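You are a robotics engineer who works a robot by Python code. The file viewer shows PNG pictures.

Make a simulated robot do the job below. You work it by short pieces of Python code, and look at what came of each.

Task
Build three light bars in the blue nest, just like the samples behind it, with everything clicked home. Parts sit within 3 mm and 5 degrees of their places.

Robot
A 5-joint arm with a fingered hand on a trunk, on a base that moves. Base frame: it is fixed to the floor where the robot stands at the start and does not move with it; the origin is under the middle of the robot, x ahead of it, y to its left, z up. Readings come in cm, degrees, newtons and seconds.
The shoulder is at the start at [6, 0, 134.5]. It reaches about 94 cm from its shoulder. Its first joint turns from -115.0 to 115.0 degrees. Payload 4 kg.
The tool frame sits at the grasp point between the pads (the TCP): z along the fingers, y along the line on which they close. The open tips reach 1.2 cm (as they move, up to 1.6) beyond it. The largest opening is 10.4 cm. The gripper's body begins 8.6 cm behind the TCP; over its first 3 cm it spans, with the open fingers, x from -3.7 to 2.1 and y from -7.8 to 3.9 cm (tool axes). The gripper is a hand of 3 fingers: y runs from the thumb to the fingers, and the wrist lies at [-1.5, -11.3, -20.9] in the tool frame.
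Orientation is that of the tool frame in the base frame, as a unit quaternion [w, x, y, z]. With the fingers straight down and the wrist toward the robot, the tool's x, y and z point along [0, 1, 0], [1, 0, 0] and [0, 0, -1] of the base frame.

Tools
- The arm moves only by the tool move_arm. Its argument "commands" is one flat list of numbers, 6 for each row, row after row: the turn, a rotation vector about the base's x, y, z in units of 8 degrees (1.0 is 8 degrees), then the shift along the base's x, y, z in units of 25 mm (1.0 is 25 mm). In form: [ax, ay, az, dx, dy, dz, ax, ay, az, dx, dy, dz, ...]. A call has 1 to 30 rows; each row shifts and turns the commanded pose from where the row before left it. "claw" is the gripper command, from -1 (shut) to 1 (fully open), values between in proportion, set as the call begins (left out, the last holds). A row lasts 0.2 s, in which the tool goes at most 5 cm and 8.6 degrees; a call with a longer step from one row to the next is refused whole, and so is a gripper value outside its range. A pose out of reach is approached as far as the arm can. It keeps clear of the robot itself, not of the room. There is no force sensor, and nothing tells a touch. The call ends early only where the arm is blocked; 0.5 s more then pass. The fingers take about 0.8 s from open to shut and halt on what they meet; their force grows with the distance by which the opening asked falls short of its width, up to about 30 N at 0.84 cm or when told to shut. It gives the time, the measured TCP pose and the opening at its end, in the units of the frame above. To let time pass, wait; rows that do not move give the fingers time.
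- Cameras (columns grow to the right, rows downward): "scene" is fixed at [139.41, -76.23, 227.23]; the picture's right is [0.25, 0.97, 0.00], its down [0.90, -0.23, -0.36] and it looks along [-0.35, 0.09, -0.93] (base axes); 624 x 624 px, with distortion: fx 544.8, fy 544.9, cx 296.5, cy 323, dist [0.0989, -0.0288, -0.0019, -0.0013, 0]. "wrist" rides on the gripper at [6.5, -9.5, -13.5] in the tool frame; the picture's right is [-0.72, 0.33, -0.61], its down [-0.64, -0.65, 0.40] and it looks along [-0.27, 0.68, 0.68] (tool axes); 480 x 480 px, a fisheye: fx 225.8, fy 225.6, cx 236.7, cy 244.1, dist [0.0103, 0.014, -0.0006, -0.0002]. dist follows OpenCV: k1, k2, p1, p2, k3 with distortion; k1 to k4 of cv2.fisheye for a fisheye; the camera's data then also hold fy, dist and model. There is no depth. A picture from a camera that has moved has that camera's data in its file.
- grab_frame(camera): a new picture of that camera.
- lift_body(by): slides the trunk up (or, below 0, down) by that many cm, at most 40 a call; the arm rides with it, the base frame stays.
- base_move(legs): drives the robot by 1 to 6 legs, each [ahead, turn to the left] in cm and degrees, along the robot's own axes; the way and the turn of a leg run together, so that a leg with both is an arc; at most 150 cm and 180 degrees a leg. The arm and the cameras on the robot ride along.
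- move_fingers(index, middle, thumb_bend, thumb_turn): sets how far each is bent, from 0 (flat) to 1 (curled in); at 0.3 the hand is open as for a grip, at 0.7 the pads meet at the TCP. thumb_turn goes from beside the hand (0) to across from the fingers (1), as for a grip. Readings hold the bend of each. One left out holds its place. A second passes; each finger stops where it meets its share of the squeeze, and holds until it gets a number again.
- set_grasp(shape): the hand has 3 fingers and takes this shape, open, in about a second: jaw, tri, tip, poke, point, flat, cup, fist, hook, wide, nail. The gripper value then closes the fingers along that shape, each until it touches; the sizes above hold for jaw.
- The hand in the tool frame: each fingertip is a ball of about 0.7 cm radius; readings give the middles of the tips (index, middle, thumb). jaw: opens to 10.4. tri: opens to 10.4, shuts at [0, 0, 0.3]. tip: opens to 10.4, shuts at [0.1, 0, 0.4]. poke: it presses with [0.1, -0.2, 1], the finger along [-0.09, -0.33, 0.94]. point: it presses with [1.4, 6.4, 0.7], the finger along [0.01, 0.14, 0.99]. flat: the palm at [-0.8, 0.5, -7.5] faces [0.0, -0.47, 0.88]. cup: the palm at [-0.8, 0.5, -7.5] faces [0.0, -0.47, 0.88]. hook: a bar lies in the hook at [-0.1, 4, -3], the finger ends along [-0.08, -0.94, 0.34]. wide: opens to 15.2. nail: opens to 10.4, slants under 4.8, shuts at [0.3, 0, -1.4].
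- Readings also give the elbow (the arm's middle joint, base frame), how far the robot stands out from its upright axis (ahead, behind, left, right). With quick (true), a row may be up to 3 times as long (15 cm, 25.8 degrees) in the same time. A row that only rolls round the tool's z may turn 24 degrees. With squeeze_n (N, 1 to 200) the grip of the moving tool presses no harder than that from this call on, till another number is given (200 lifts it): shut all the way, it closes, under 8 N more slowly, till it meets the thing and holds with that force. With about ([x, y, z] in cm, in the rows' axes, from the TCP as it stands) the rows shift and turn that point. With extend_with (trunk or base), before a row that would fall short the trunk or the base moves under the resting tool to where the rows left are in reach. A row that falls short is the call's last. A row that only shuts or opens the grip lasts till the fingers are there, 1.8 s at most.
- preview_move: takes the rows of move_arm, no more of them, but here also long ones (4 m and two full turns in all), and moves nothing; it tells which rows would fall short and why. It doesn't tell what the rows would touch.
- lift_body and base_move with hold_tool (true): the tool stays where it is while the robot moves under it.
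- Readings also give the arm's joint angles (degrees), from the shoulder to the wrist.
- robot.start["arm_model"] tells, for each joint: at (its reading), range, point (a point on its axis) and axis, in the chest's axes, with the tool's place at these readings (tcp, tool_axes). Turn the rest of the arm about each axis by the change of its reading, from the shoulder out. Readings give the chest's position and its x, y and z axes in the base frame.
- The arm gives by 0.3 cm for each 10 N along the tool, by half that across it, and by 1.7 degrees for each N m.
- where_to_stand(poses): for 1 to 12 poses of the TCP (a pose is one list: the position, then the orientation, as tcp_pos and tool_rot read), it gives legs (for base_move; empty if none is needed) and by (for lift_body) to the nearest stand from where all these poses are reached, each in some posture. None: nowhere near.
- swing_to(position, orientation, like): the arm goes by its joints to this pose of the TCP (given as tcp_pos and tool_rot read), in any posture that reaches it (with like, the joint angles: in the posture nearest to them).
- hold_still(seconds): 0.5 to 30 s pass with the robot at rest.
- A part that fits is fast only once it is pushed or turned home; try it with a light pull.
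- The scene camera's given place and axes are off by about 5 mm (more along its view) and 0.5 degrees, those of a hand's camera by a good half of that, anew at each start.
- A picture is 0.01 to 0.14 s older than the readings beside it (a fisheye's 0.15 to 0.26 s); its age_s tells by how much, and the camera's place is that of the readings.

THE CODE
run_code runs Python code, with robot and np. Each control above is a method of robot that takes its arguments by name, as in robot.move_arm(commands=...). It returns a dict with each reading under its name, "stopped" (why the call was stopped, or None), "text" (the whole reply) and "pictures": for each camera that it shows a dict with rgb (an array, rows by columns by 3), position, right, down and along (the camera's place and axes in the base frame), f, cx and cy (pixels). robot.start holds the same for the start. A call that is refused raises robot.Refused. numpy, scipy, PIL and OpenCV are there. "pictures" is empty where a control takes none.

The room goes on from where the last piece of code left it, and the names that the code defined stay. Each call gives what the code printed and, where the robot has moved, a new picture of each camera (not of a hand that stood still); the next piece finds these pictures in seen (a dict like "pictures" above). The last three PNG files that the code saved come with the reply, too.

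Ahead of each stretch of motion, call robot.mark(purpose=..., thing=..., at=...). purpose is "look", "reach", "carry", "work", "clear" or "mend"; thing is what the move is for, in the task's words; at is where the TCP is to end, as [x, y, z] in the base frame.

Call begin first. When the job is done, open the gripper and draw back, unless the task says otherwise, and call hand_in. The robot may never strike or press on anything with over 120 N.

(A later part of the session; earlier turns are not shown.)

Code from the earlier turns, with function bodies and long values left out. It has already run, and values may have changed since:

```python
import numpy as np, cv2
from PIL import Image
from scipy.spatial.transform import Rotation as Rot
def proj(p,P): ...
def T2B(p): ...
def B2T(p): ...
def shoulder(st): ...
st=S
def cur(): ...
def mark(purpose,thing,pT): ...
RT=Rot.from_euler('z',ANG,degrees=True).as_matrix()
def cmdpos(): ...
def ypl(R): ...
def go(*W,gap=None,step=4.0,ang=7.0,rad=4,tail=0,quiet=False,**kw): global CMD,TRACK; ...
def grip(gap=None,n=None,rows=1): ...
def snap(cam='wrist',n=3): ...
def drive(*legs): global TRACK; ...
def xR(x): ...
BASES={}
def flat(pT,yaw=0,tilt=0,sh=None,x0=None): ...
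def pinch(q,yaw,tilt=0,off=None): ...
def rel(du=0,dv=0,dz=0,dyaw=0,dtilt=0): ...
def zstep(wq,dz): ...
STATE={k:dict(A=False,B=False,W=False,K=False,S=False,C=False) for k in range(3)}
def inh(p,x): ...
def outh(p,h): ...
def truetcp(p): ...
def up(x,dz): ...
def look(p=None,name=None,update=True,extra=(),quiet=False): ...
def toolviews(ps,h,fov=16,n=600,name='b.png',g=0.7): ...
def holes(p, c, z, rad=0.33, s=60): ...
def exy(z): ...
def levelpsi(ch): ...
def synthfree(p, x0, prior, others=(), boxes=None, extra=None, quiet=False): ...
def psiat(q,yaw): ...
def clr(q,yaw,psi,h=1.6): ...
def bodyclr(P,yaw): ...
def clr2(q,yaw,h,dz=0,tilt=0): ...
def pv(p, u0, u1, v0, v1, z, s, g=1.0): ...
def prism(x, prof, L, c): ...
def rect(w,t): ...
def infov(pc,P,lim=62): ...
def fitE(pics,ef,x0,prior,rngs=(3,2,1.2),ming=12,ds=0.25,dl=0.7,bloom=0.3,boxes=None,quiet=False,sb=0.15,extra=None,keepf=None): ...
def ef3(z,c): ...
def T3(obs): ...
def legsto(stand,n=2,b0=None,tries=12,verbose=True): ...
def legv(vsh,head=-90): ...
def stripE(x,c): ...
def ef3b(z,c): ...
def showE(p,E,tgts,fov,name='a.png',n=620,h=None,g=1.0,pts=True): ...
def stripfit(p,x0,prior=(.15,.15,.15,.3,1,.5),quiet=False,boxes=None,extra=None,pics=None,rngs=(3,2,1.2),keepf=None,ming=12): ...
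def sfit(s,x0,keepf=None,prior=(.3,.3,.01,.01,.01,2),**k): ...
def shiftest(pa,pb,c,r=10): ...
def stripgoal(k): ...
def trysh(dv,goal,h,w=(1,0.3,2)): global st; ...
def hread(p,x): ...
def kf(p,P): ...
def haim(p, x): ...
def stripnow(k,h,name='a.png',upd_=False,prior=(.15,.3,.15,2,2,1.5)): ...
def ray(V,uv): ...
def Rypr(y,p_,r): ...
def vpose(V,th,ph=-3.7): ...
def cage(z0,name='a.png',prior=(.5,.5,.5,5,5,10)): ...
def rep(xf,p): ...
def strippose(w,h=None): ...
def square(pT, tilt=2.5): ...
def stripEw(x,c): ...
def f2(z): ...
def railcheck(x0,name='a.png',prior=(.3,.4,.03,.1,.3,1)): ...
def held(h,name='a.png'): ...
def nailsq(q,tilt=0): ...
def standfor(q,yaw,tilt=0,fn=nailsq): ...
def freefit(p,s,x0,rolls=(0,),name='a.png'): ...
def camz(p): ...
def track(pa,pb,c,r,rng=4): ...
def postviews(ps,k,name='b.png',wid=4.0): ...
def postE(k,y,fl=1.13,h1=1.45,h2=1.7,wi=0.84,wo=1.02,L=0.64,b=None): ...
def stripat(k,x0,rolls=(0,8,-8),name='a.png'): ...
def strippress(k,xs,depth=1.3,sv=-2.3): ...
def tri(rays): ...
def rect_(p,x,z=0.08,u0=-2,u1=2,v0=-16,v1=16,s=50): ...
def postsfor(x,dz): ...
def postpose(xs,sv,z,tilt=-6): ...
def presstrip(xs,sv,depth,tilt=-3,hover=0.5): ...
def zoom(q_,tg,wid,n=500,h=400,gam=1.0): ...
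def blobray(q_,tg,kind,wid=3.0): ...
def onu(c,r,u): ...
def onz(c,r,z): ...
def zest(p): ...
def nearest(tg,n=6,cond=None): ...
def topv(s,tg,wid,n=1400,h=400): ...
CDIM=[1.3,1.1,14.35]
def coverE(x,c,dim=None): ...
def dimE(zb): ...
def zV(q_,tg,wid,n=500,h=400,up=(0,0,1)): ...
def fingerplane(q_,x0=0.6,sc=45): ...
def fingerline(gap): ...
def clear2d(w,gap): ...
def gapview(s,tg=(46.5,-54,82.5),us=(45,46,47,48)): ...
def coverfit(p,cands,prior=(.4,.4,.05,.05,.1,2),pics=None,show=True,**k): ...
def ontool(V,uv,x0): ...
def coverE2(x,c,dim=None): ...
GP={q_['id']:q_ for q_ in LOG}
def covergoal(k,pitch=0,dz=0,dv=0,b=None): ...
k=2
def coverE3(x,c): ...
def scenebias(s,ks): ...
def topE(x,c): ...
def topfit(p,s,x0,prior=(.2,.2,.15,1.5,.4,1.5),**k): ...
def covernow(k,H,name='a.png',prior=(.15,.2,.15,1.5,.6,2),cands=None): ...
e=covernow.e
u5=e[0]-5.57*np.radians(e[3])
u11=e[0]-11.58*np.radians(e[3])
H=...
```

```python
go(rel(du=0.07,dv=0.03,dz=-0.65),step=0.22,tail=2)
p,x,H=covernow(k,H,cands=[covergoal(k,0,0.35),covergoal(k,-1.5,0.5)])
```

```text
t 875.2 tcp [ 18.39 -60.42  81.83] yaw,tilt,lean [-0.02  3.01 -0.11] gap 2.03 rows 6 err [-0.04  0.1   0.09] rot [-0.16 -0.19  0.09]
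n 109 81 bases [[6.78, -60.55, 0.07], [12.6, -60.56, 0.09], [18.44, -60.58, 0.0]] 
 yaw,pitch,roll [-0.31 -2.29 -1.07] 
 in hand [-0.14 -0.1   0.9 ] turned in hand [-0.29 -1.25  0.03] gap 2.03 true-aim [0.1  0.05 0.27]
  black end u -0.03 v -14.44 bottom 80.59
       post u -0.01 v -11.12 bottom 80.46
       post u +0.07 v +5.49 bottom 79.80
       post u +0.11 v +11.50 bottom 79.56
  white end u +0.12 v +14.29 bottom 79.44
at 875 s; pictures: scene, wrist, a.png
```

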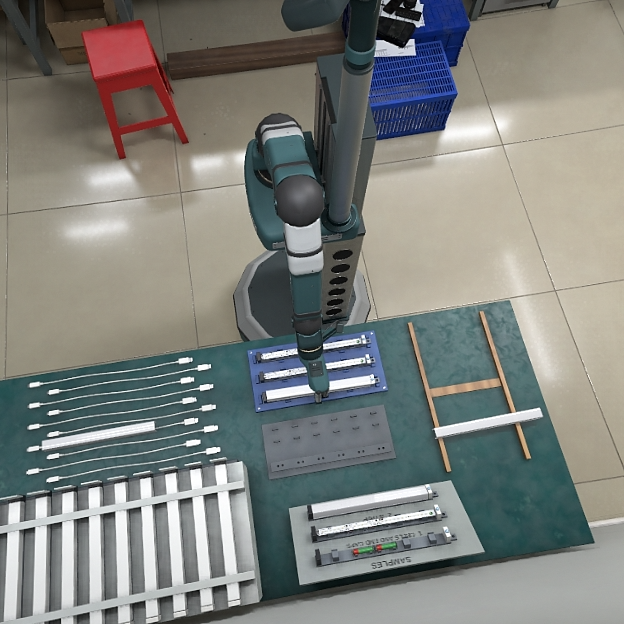

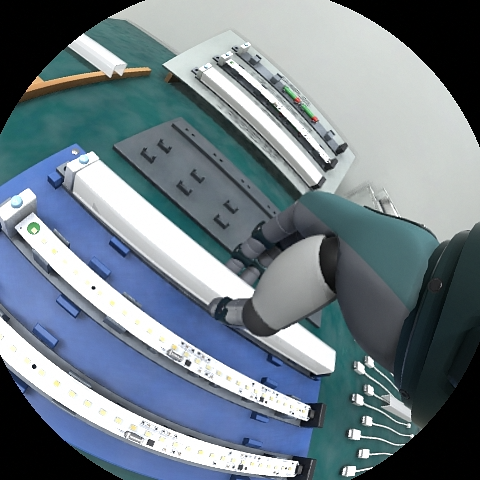

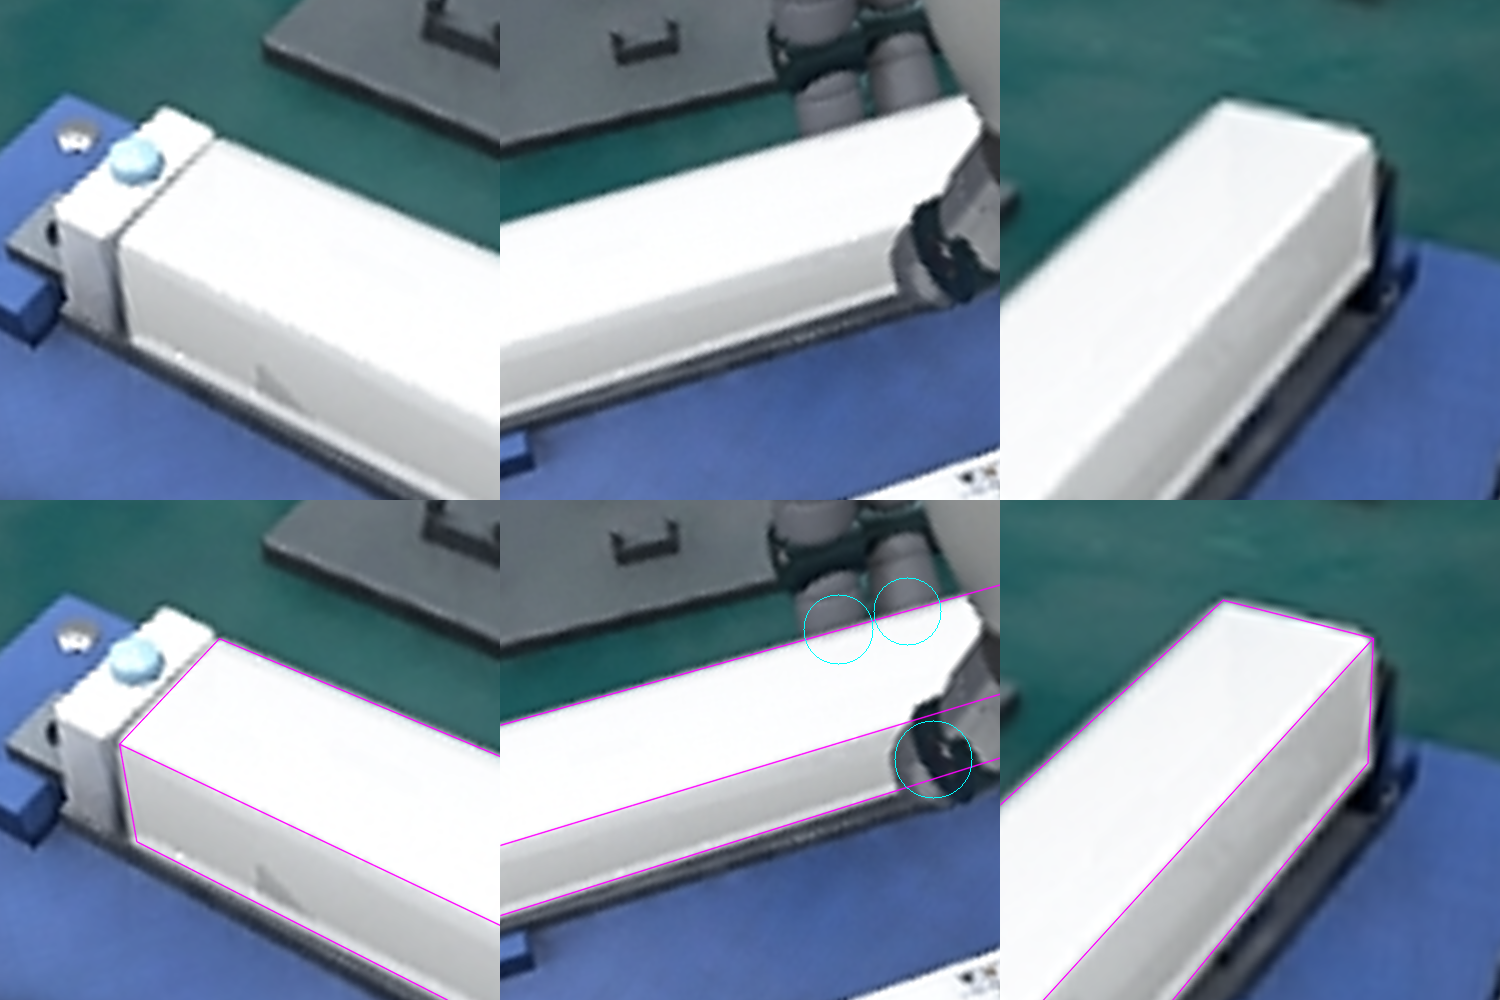

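```python
Image.fromarray(np.hstack([zoom(p,BASES[2][:3]+[-0.5,-13.8,1.2],5,n=700,h=600,gam=0.55),zoom(GP['W342'],BASES[0][:3]+[0,-14.4,1.2],5,n=700,h=600,gam=0.45)])).save('b.png')
mark('mend','cover',[BASES[2][0],-60.3,81.5])
go(rel(dz=0.35),rel(dv=0.16,dz=0.35),rel(dv=0.16,dz=-0.25),step=0.2,rad=0.02,tail=2)
p,x,H=covernow(k,H,cands=[covergoal(k,0,0.35),covergoal(k,-1.5,0.5)])
```

```text
t 877.2 tcp [ 18.43 -60.32  81.55] yaw,tilt,lean [-0.02  2.59  0.12] gap 1.97 rows 9 err [0.02 0.04 0.07] rot [0.02 0.22 0.1 ]
n 109 81 bases [[6.78, -60.55, 0.07], [12.6, -60.56, 0.09], [18.48, -60.58, -0.04]] 
 yaw,pitch,roll [ 0.11  0.23 -0.41] 
 in hand [-0.23 -0.1   0.96] turned in hand [ 0.49  2.34 -0.27] gap 1.97 true-aim [0.05 0.04 0.09]
  black end u -0.03 v -14.34 bottom 79.47
       post u -0.04 v -11.01 bottom 79.48
       post u -0.07 v +5.61 bottom 79.55
       post u -0.08 v +11.62 bottom 79.57
  white end u -0.09 v +14.42 bottom 79.58
at 877 s; pictures: scene, wrist, b.png, a.png
```

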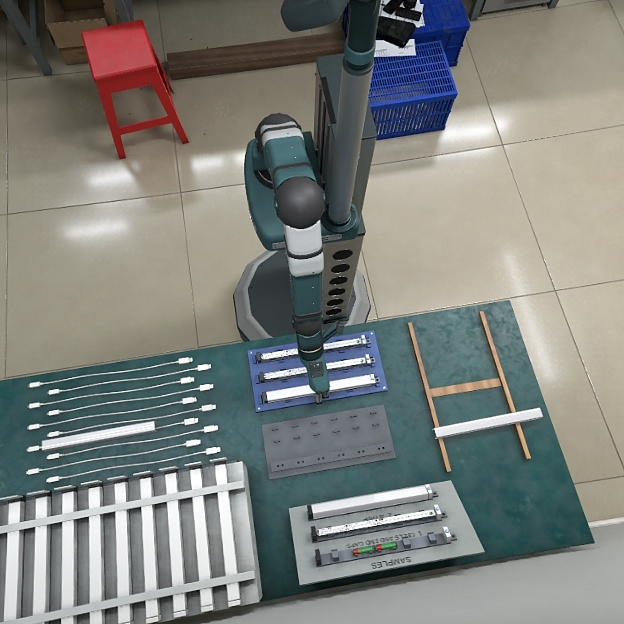

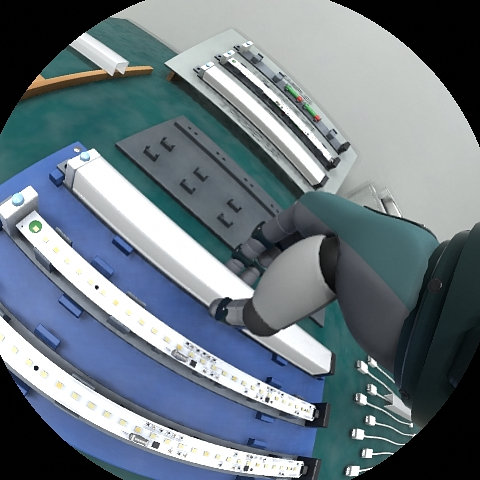

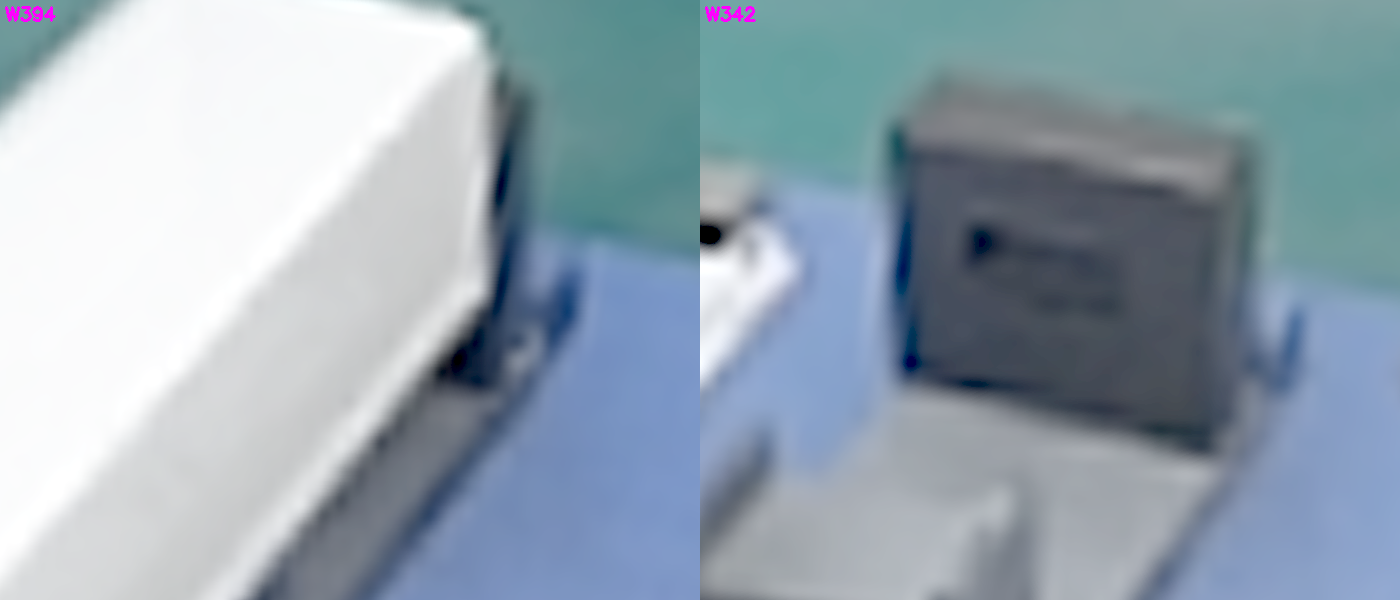

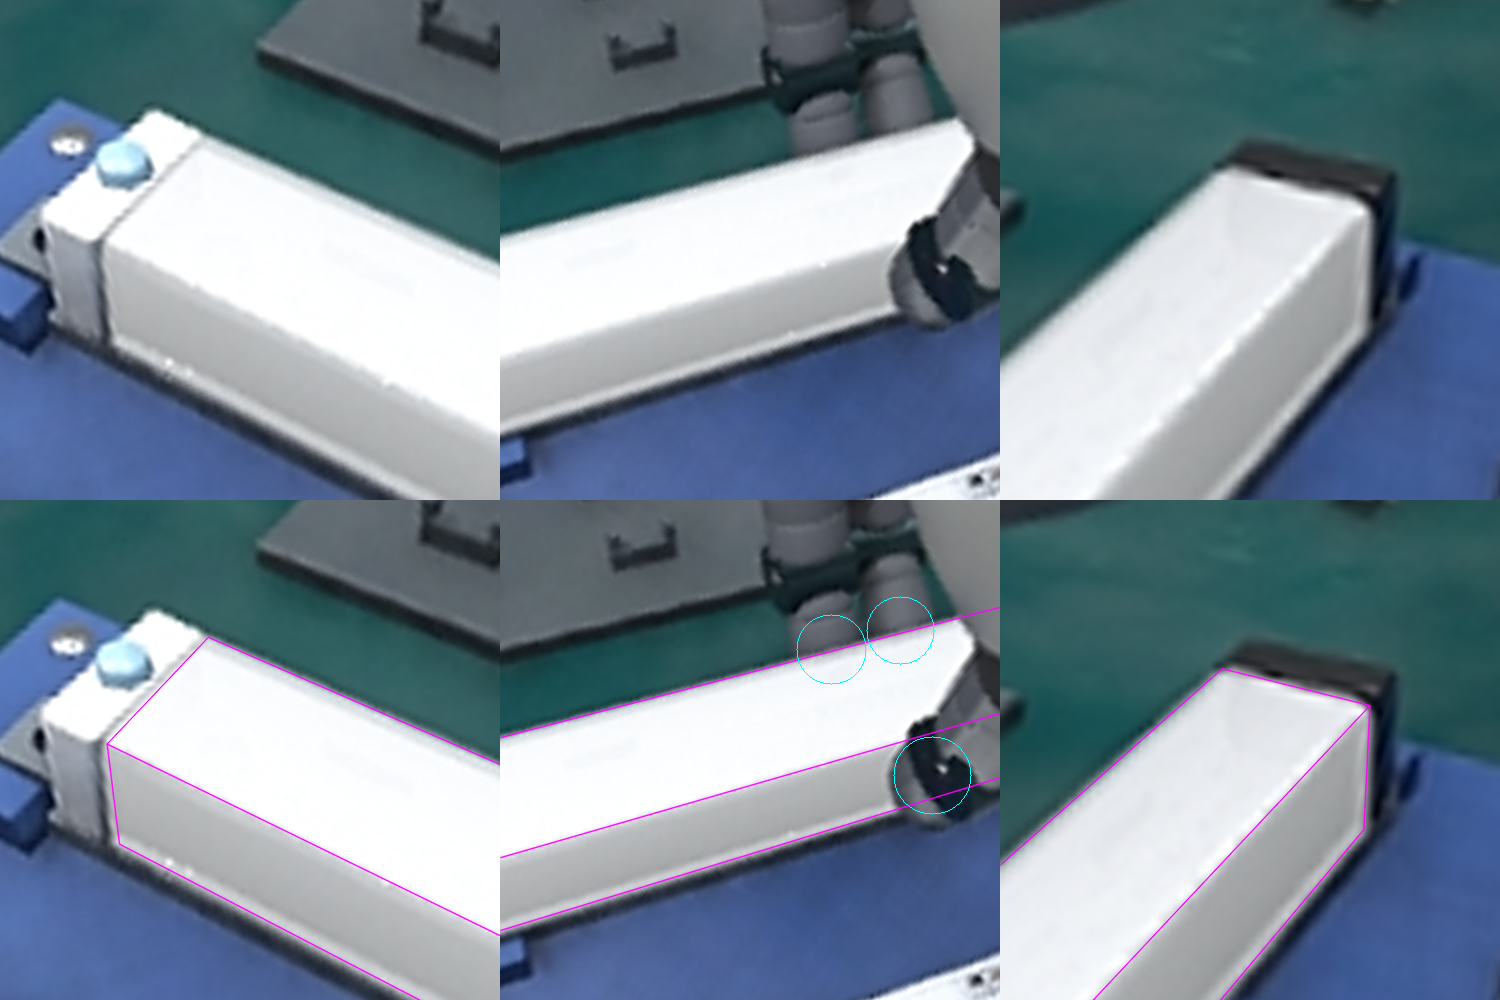

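```python
def coverheight(k,x0=None,show=None):
    p=snap();look(p,update=False,quiet=True);s=snap('scene',n=8);b=p['bases'][k];g=covergoal(k,0,0.05,0,b) if x0 is None else x0
    x=fitE([p,s],topE,g,(.05,.1,.2,1,.2,.15),rngs=(3,2,1.2),bloom=0.08,sb=0.04,ming=10,ds=0.15,dl=0.6,keepf=kf,quiet=True);R_=xR(x)
    a=[(x[:3]+R_@[0,y,-CDIM[1]]-b[:3]) for y in(-CDIM[2],0,CDIM[2])]
    print(p['id'],'base',b[[0,1,5]],'cover u %+.2f v %+.2f'%tuple(a[1][:2]),'proud black/mid/white',np.round([q[2] for q in a],2),'n',len(p['pts']),'tcp',truetcp(p)[0],'F %.0f'%((B2T(cur()[0])[2]-B2T(cmdpos())[2])/0.03))
    return p,x
def endviews(ps,k,name='b.png',wid=4.5):
    Image.fromarray(np.vstack([np.hstack([zoom(q_,BASES[k][:3]+[-0.6,y,1.3],wid,n=600,h=420,gam=g_) for y,g_ in((14.5,1.6),(-14.5,0.7))]) for q_ in ps])).save(name)
mark('clear','cover',B2T(cur()[0]))
grip(3.2,rows=3)
p0,x0=coverheight(k)
def coverpress(k,sv,depth,top=81.65,hover=0.45,first=False):
    w=pinch([BASES[k][0]+0.1,BASES[k][1]+sv,top+0.75],0,0,off=np.array([-0.15,0.05,0.37]));w=square(w[:3],0)
    mark('work','cover',w)
    z=w[2]+hover
    if first:
        go(rel(dz=z+0.1-B2T(cmdpos())[2]),step=1.2,quiet=True)
        go(zstep(w,hover),gap=0,squeeze_n=8,step=3,tail=2,quiet=True)
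        go(zstep(w,-depth),step=0.45,tail=3,quiet=True)
    else:
        go(rel(dz=z-B2T(cmdpos())[2]),zstep(w,hover),zstep(w,0.1),step=3,rad=0.3,quiet=True)
        go(zstep(w,-depth),step=0.45,tail=3,quiet=True)
    return coverheight(k)
p1,x1=coverpress(k,0,1.6,first=True)
endviews([p0,p1],k)
```

```text
t 878.5 tcp [ 18.43 -60.32  81.57] [-0.02  2.68  0.04] gap 3.14 bend [0.57, 0.58, 0.58, 1.0] tips [[0.62, 2.35, 0.44], [-1.02, 2.3, 0.4], [0.02, -2.41, 0.3]]
W398 base [ 18.41 -60.58   0.13] cover u -0.00 v +0.08 proud black/mid/white [ 0.02 -0.01 -0.05] n 108 tcp [ 18.49 -60.31  81.56] F 3
W400 base [ 18.44 -60.58   0.15] cover u -0.02 v +0.06 proud black/mid/white [ 0.02 -0.   -0.02] n 105 tcp [ 18.58 -60.34  82.87] F 55
at 883 s; pictures: scene, wrist, b.png
```

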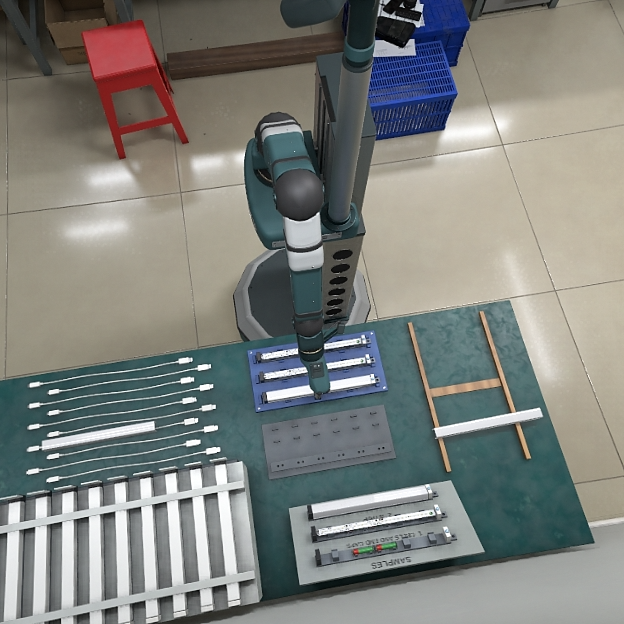

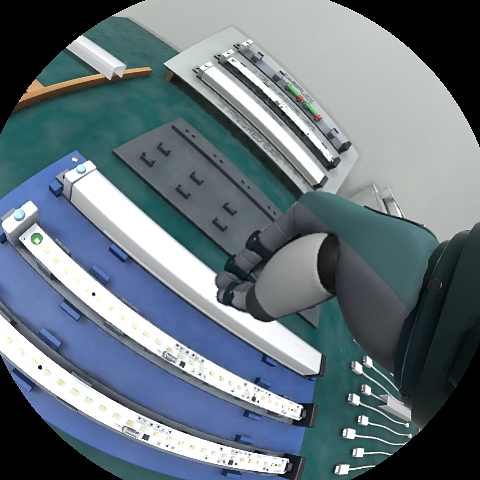

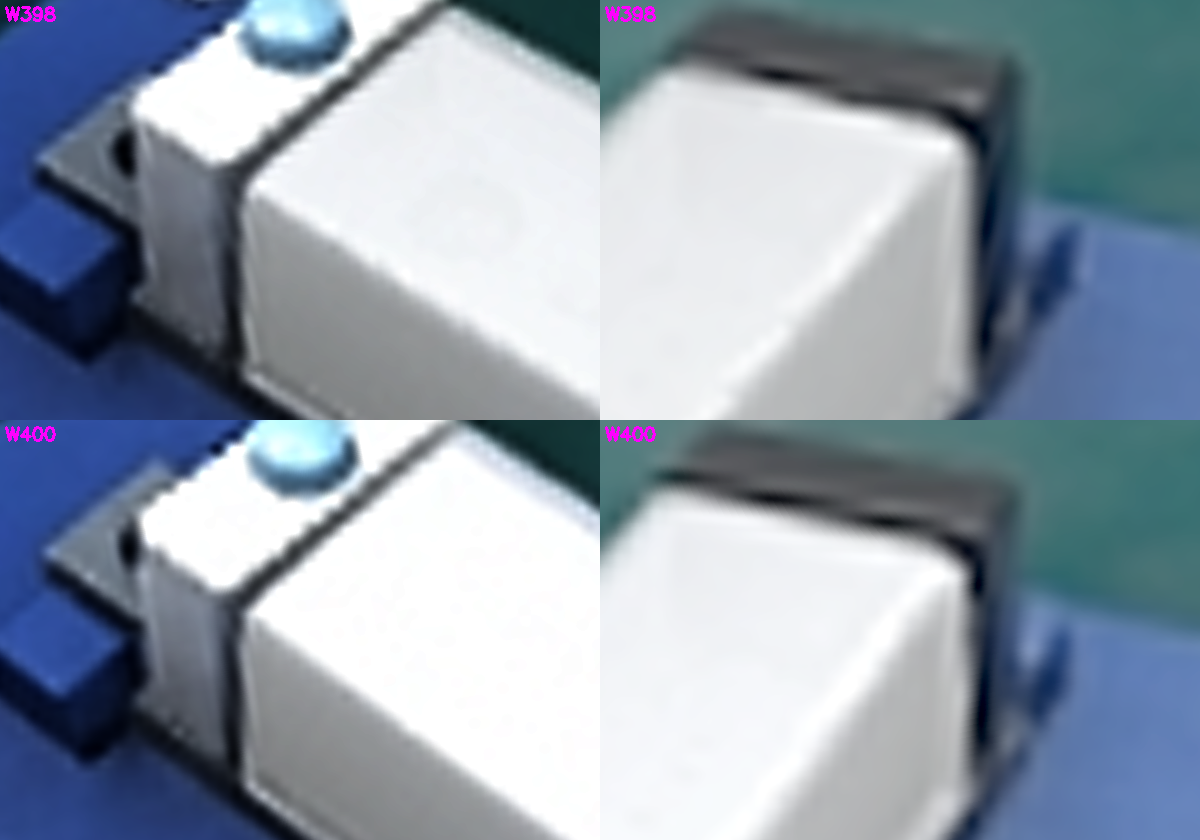

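```python
wq=flat([BASES[k][0]+0.12,BASES[k][1]+0.2,81.4],0.1,2.5);mark('work','cover',wq)
go(rel(dz=83.3-B2T(cmdpos())[2]),step=1.5,quiet=True)
go(zstep(wq,1.7),gap=3.3,squeeze_n=15,step=1,tail=2,quiet=True)
go(wq,step=0.9,tail=1)
grip(n=15,rows=4)
pa,xa=coverheight(k)
go(zstep(wq,0.45),step=0.25,tail=3)
pb,xb=coverheight(k,x0=up(xa,0.3))
endviews([pa,pb],k,wid=6)
```

```text
t 885.8 tcp [ 18.65 -60.41  81.66] yaw,tilt,lean [-0.03  2.67  0.2 ] gap 3.33 rows 4 err [ 0.12 -0.03  0.26] rot [ 0.21 -0.17  0.01]
t 887.5 tcp [ 18.63 -60.4   81.65] [-0.03  2.67  0.2 ] gap 1.89 bend [0.64, 0.63, 0.61, 1.0] tips [[0.67, 1.5, 0.37], [-1.24, 1.58, 0.33], [0.02, -1.99, 0.29]]
W402 base [ 18.51 -60.58   0.07] cover u -0.02 v +0.07 proud black/mid/white [ 0.02  0.01 -0.  ] n 109 tcp [ 18.66 -60.4   81.55] F 8
t 888.9 tcp [ 18.57 -60.42  81.81] yaw,tilt,lean [-0.03  2.67  0.2 ] gap 1.94 rows 6 err [ 0.04 -0.04 -0.04] rot [ 0.21 -0.17  0.01]
W404 base [ 18.41 -60.58   0.04] cover u +0.01 v +0.07 proud black/mid/white [0.34 0.33 0.33] n 110 tcp [ 18.65 -60.38  81.9 ] F -1
at 889 s; pictures: scene, wrist, b.png
```

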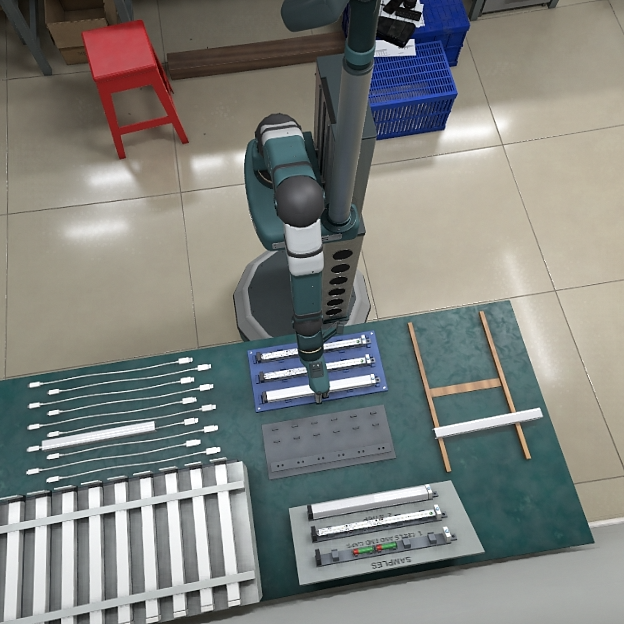

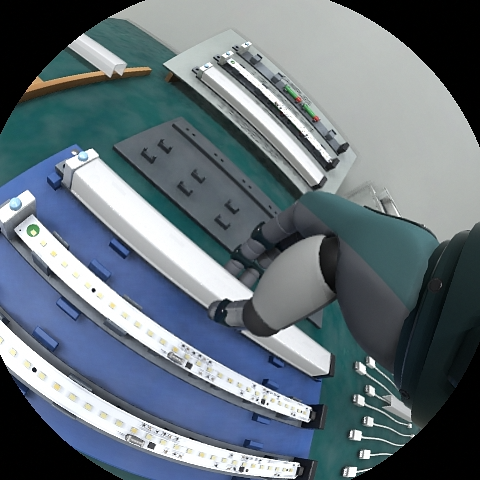

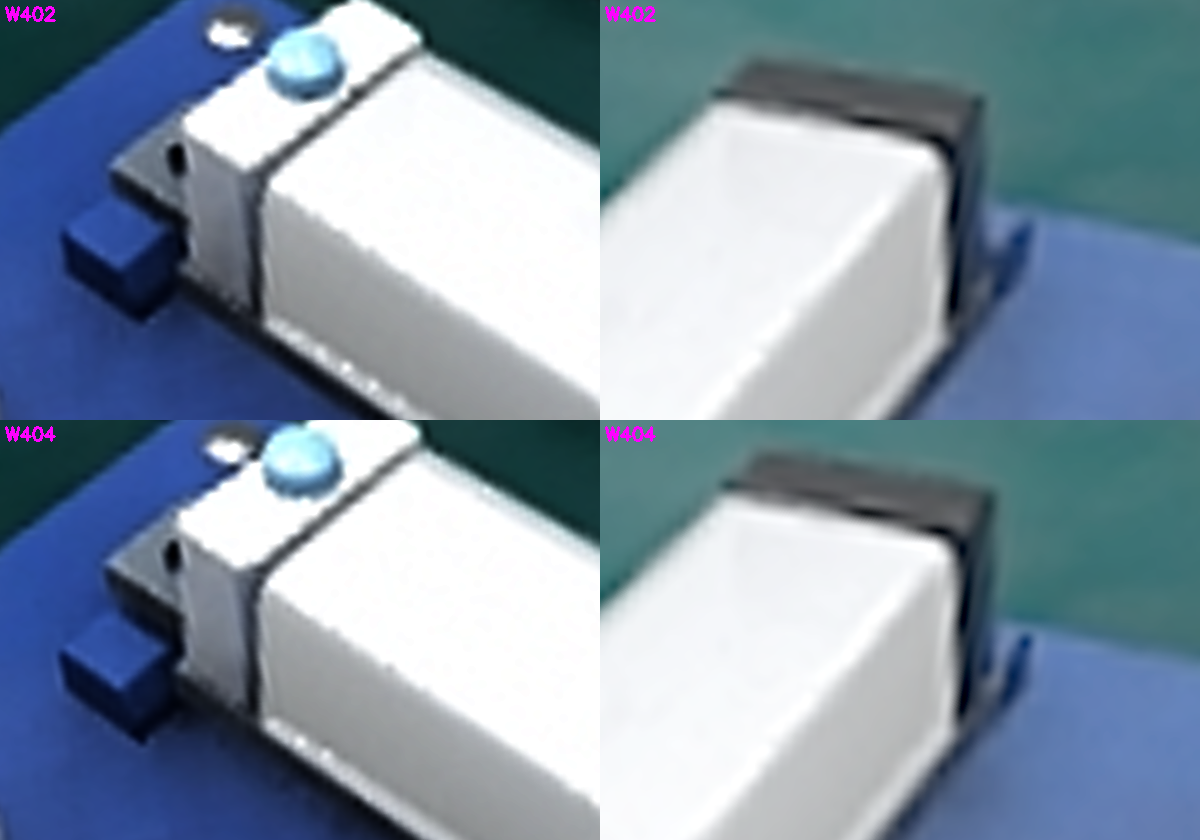

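```python
go(zstep(wq,0.0),step=0.25,tail=1)
mark('clear','cover',B2T(cur()[0])+[0,0,3])
grip(3.3,rows=3)
STATE[2]['C']=True
try: pc_,xc=coverheight(k)
except Exception as e:
    print('look with the cover flag failed:',repr(e));STATE[2]['C']=False;pc_,xc=coverheight(k)
endviews([pa,pc_],k,wid=6)
s=snap('scene',n=8)
CA=fitE([s],topE,np.array([34.75,-18.2,79.10+1.08,0,0,2.1]),(.5,.5,.01,.01,.01,2),rngs=(3,2,1.2),bloom=0.08,sb=0.1,ming=10,ds=0.15,dl=0.6)
CC=fitE([s],topE,np.array([20.3,-120.5,79.05,0,0,4.0]),(1,1,.01,.01,.01,3),rngs=(6,4,3,2,1.2),bloom=0.08,sb=0.1,ming=10,ds=0.15,dl=0.6)
ims=[]
for x_ in(CA,CC):
    V=zV(s,x_[:3]+[0,0,1],36,1400,350,(1,0,0));o=V['rgb'].copy()
    for e in topE(x_,[0,0,200]): cv2.polylines(o,[np.round(proj(V,T2B(np.linspace(e[0],e[1],20)))*16).astype(np.int32)],False,(255,0,255),1,cv2.LINE_AA,4)
    ims.append(o)
Image.fromarray(np.vstack(ims)).save('a.png')
```

```text
t 889.8 tcp [ 18.67 -60.3   81.43] yaw,tilt,lean [-0.03  2.67  0.2 ] gap 1.96 rows 4 err [0.14 0.08 0.03] rot [ 0.21 -0.17  0.01]
t 891.2 tcp [ 18.35 -60.45  81.43] [-0.03  2.67  0.2 ] gap 3.27 bend [0.57, 0.57, 0.58, 1.0] tips [[0.41, 2.48, 0.33], [-1.14, 2.37, 0.34], [0.09, -2.55, 0.34]]
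W406 base [ 18.46 -60.58  -0.07] cover u -0.03 v +0.08 proud black/mid/white [ 0.02  0.   -0.01] n 110 tcp [ 18.61 -60.36  81.45] F 1
fit [ 34.86 -18.26  80.18   0.    -0.     1.82] 
 sd [0.01 0.03 0.01 0.01 0.01 0.08] bloom [-0.07] n [112] mad 0.07
fit [  20.83 -120.05   79.05   -0.     -0.      0.17] 
 sd [0.01 0.03 0.01 0.01 0.01 0.08] bloom [-0.02] n [112] mad 0.06
at 891 s; pictures: scene, wrist, b.png, a.png
```

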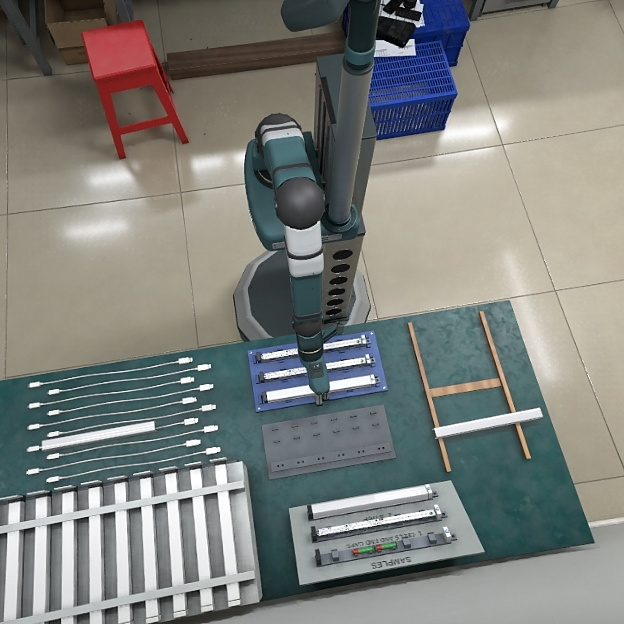

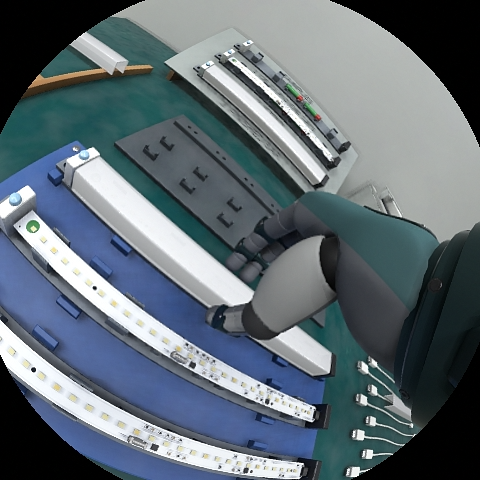

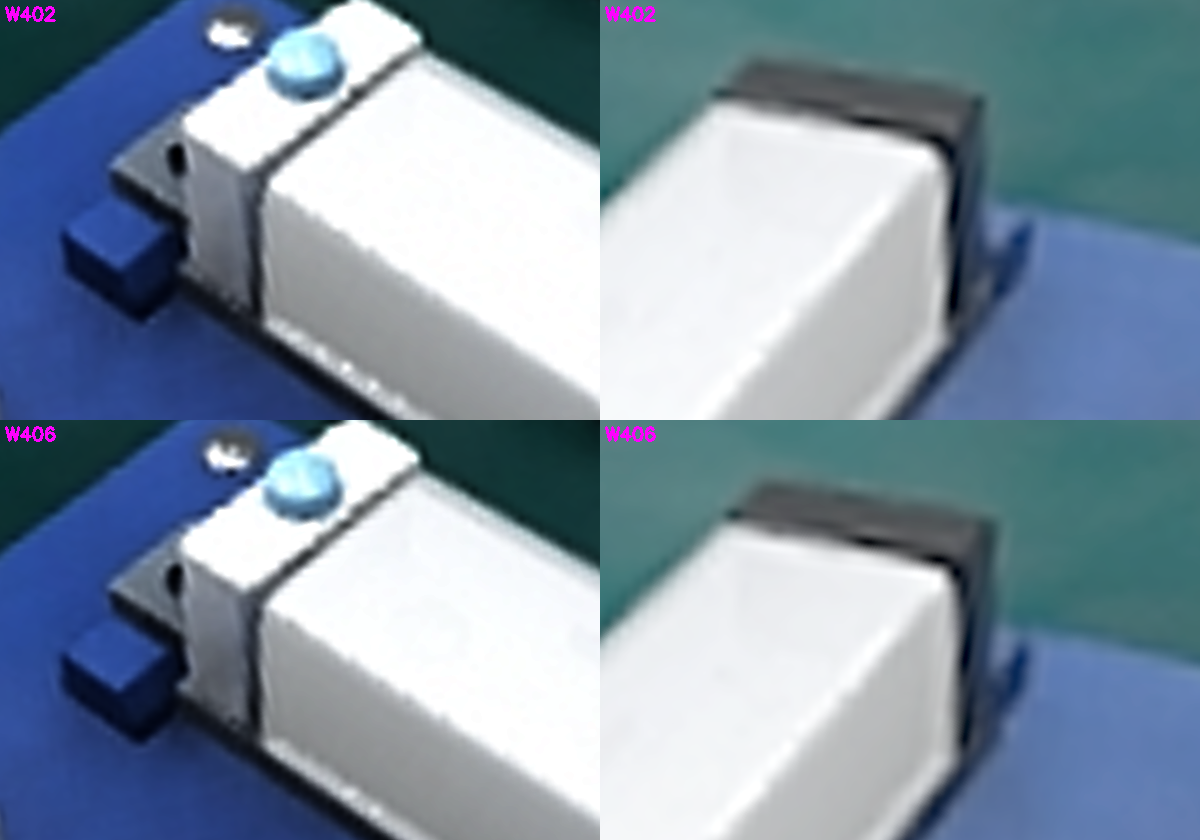

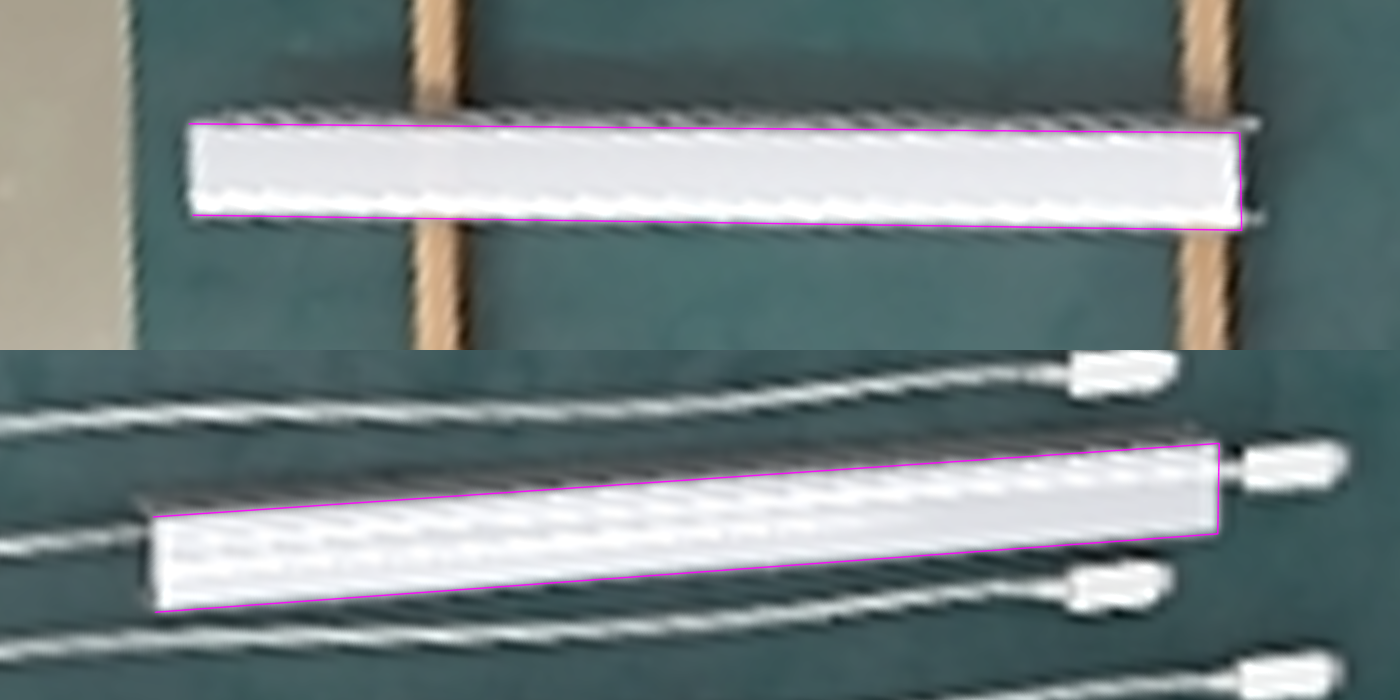

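```python
def fetchcover(C,zdrive=84.8,tilt=2.5):
    q=np.array([C[0]+0.05,C[1]+0.17,C[2]+0.87]);mark('reach','cover',q)
    sv=B2T(shoulder(st))[1];vs=standfor(q,C[5],tilt,fn=square)
    w1=square([q[0],sv+(q[1]-vs),zdrive],tilt)
    go(rel(dz=2.6),w1,gap=3.4,step=3,rad=1.2)
    drive(legv(vs));print(B2T(shoulder(st)),B2T(cur()[0]))
    wq=flat(q,C[5],tilt)
    go(zstep(wq,2.6),zstep(wq,1.5),step=1.5,rad=0.6,tail=3)
    p=snap();t,R=truetcp(p);print(t,[np.round(t+R@f,2).tolist() for f in st['fingertips']])
    x=coverfit(p,[C],prior=(.5,.5,.05,.05,.1,2));print('tcp - cover',t-x[:3],'yaw',ypl(RT@R)[0]-x[5])
    return p,x,wq
CA=np.array([34.8,-18.25,80.18,0,0,1.95])
p,x,wq=fetchcover(CA)
```

```text
t 893.3 tcp [ 34.92 -58.02  84.85] yaw,tilt,lean [2.09 2.43 0.07] gap 3.28 rows 8 err [ 0.07 -0.05  0.05] rot [0.06 0.07 0.14]
t 896.0 tcpT [ 35.16 -17.77  84.98] al,th,ph,off [ 1.94 39.76  0.11 -0.02] gap 3.28 shT [-34.65 -21.62 118.45] head -90.23 q [-92.1, 63.4, 0.0, 77.1, 0.0, -0.1, 0.0]
[-34.65 -21.62 118.45] [ 35.16 -17.77  84.98]
t 897.3 tcp [ 34.74 -18.05  82.57] yaw,tilt,lean [ 1.85  2.44 -0.09] gap 3.28 rows 6 err [-0.11  0.03  0.02] rot [ 0.11  0.07 -0.1 ]
[ 34.84 -18.02  82.62] [[37.32, -17.53, 82.39], [37.26, -19.08, 82.38], [32.31, -18.01, 82.17]]
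n 101 cover [ 34.72 -18.13  80.25] yaw,pitch,roll [1.87 0.01 0.01]
tcp - cover [0.12 0.12 2.37] yaw 0.015602390612626582
at 897 s; pictures: scene, wrist, a.png
```

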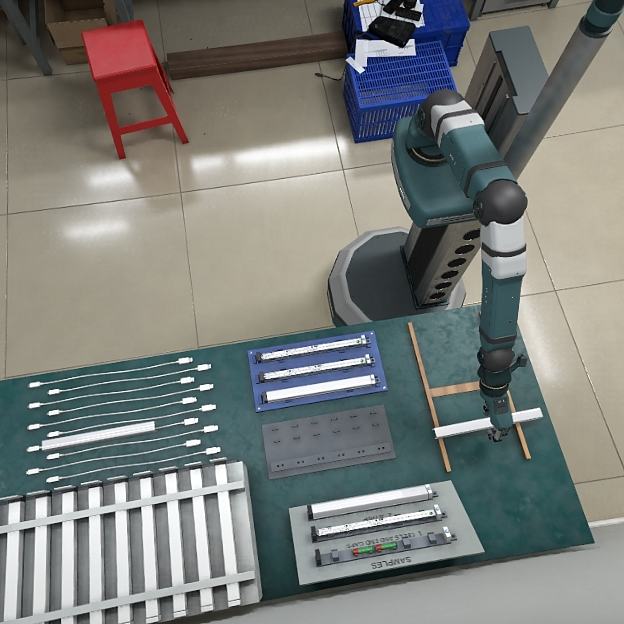

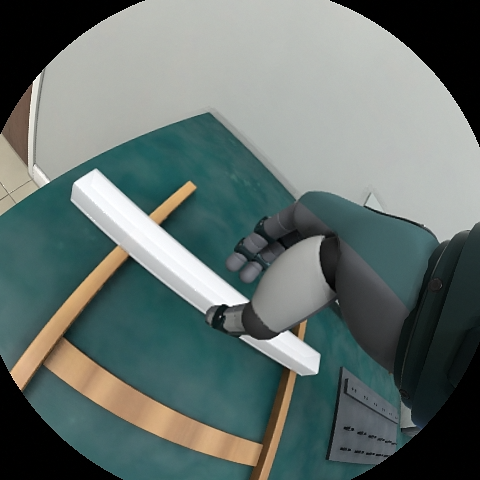

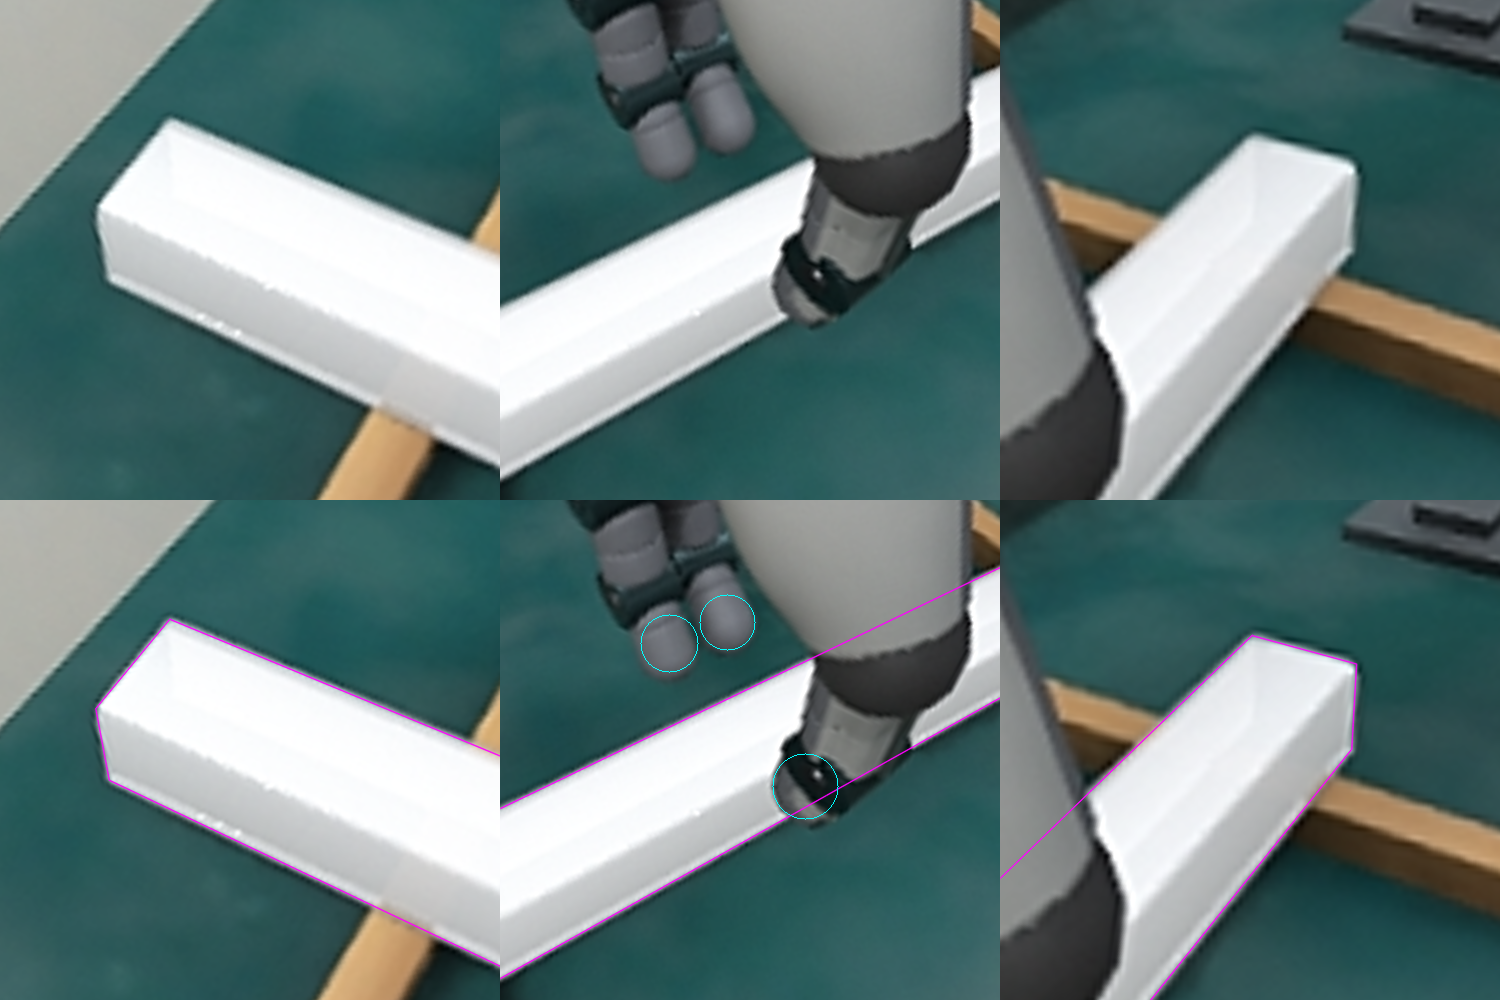

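```python
CA=x.copy()
go(rel(dz=-1.52),step=0.8,tail=1)
grip(1.65,n=200,rows=5)
p=snap();x=coverfit(p,[CA],prior=(.4,.4,.05,.3,2,2),show=False);hc=inh(p,x);print(hc[0])
k=1;mark('carry','cover',[BASES[k][0],-60.4,81.5])
sv=B2T(shoulder(st))[1]
w1=flat([BASES[k][0]+0.3,sv+1.5,85.3],0,2.5)
go(rel(dz=2.0),w1,step=2.6,rad=1.5,tail=3)
p=snap();s=snap('scene',n=8)
x=coverfit(p,[outh(p,hc)],prior=(.3,.3,.3,3,3,3));H=inh(p,x);print('in hand',H[0],'turned',Rot.from_matrix(H[1]@hc[1].T).as_rotvec(degrees=True),st['finger_gap'])
for vs in(-65,-64,-63,-62,-61,-60): 
    q_,e=trysh(vs-sv,covergoal(k,1.5,2.5),H,w=(0.3,0.3,2));print(vs,np.round(q_,2),e)
```

```text
t 898.2 tcp [ 34.88 -18.01  81.34] yaw,tilt,lean [ 1.85  2.44 -0.09] gap 3.28 rows 4 err [0.04 0.07 0.32] rot [ 0.12  0.07 -0.1 ]
t 900.1 tcp [ 34.89 -18.01  81.37] [ 1.85  2.44 -0.09] gap 2.04 bend [0.62, 0.62, 0.62, 1.0] tips [[0.6, 1.66, 0.49], [-1.04, 1.79, 0.39], [0.02, -1.81, 0.26]]
n 102 cover [ 34.92 -18.19  80.22] yaw,pitch,roll [2.69 0.1  0.51]
[-0.29 -0.08  0.89]
t 903.1 tcp [ 12.89 -20.27  85.28] yaw,tilt,lean [-0.18  2.43  0.11] gap 2.09 rows 14 err [-0.01 -0.16 -0.02] rot [ 0.11  0.07 -0.18]
n 102 cover [ 12.87 -20.5   84.31] yaw,pitch,roll [-0.11  0.1   0.35]
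in hand [-0.28 -0.09  0.9 ] turned [-0.19 -0.2   0.64] 2.09
-65 [ 12.65 -16.93  83.92  39.77  -4.59] [1.37 0.1  0.02]
-64 [ 12.65 -17.92  83.92  39.8   -3.2 ] [0.48 0.02 0.01]
-63 [ 12.65 -18.91  83.92  39.8   -1.8 ] [-0.42 -0.01 -0.01]
-62 [ 12.65 -19.89  83.91  39.77  -0.4 ] [-1.31  0.01 -0.02]
-61 [ 12.65 -20.88  83.91  39.72   1.  ] [-2.21  0.06 -0.04]
-60 [ 12.65 -21.86  83.9   39.64   2.39] [-3.1   0.17 -0.05]
at 903 s; pictures: scene, wrist, a.png
```

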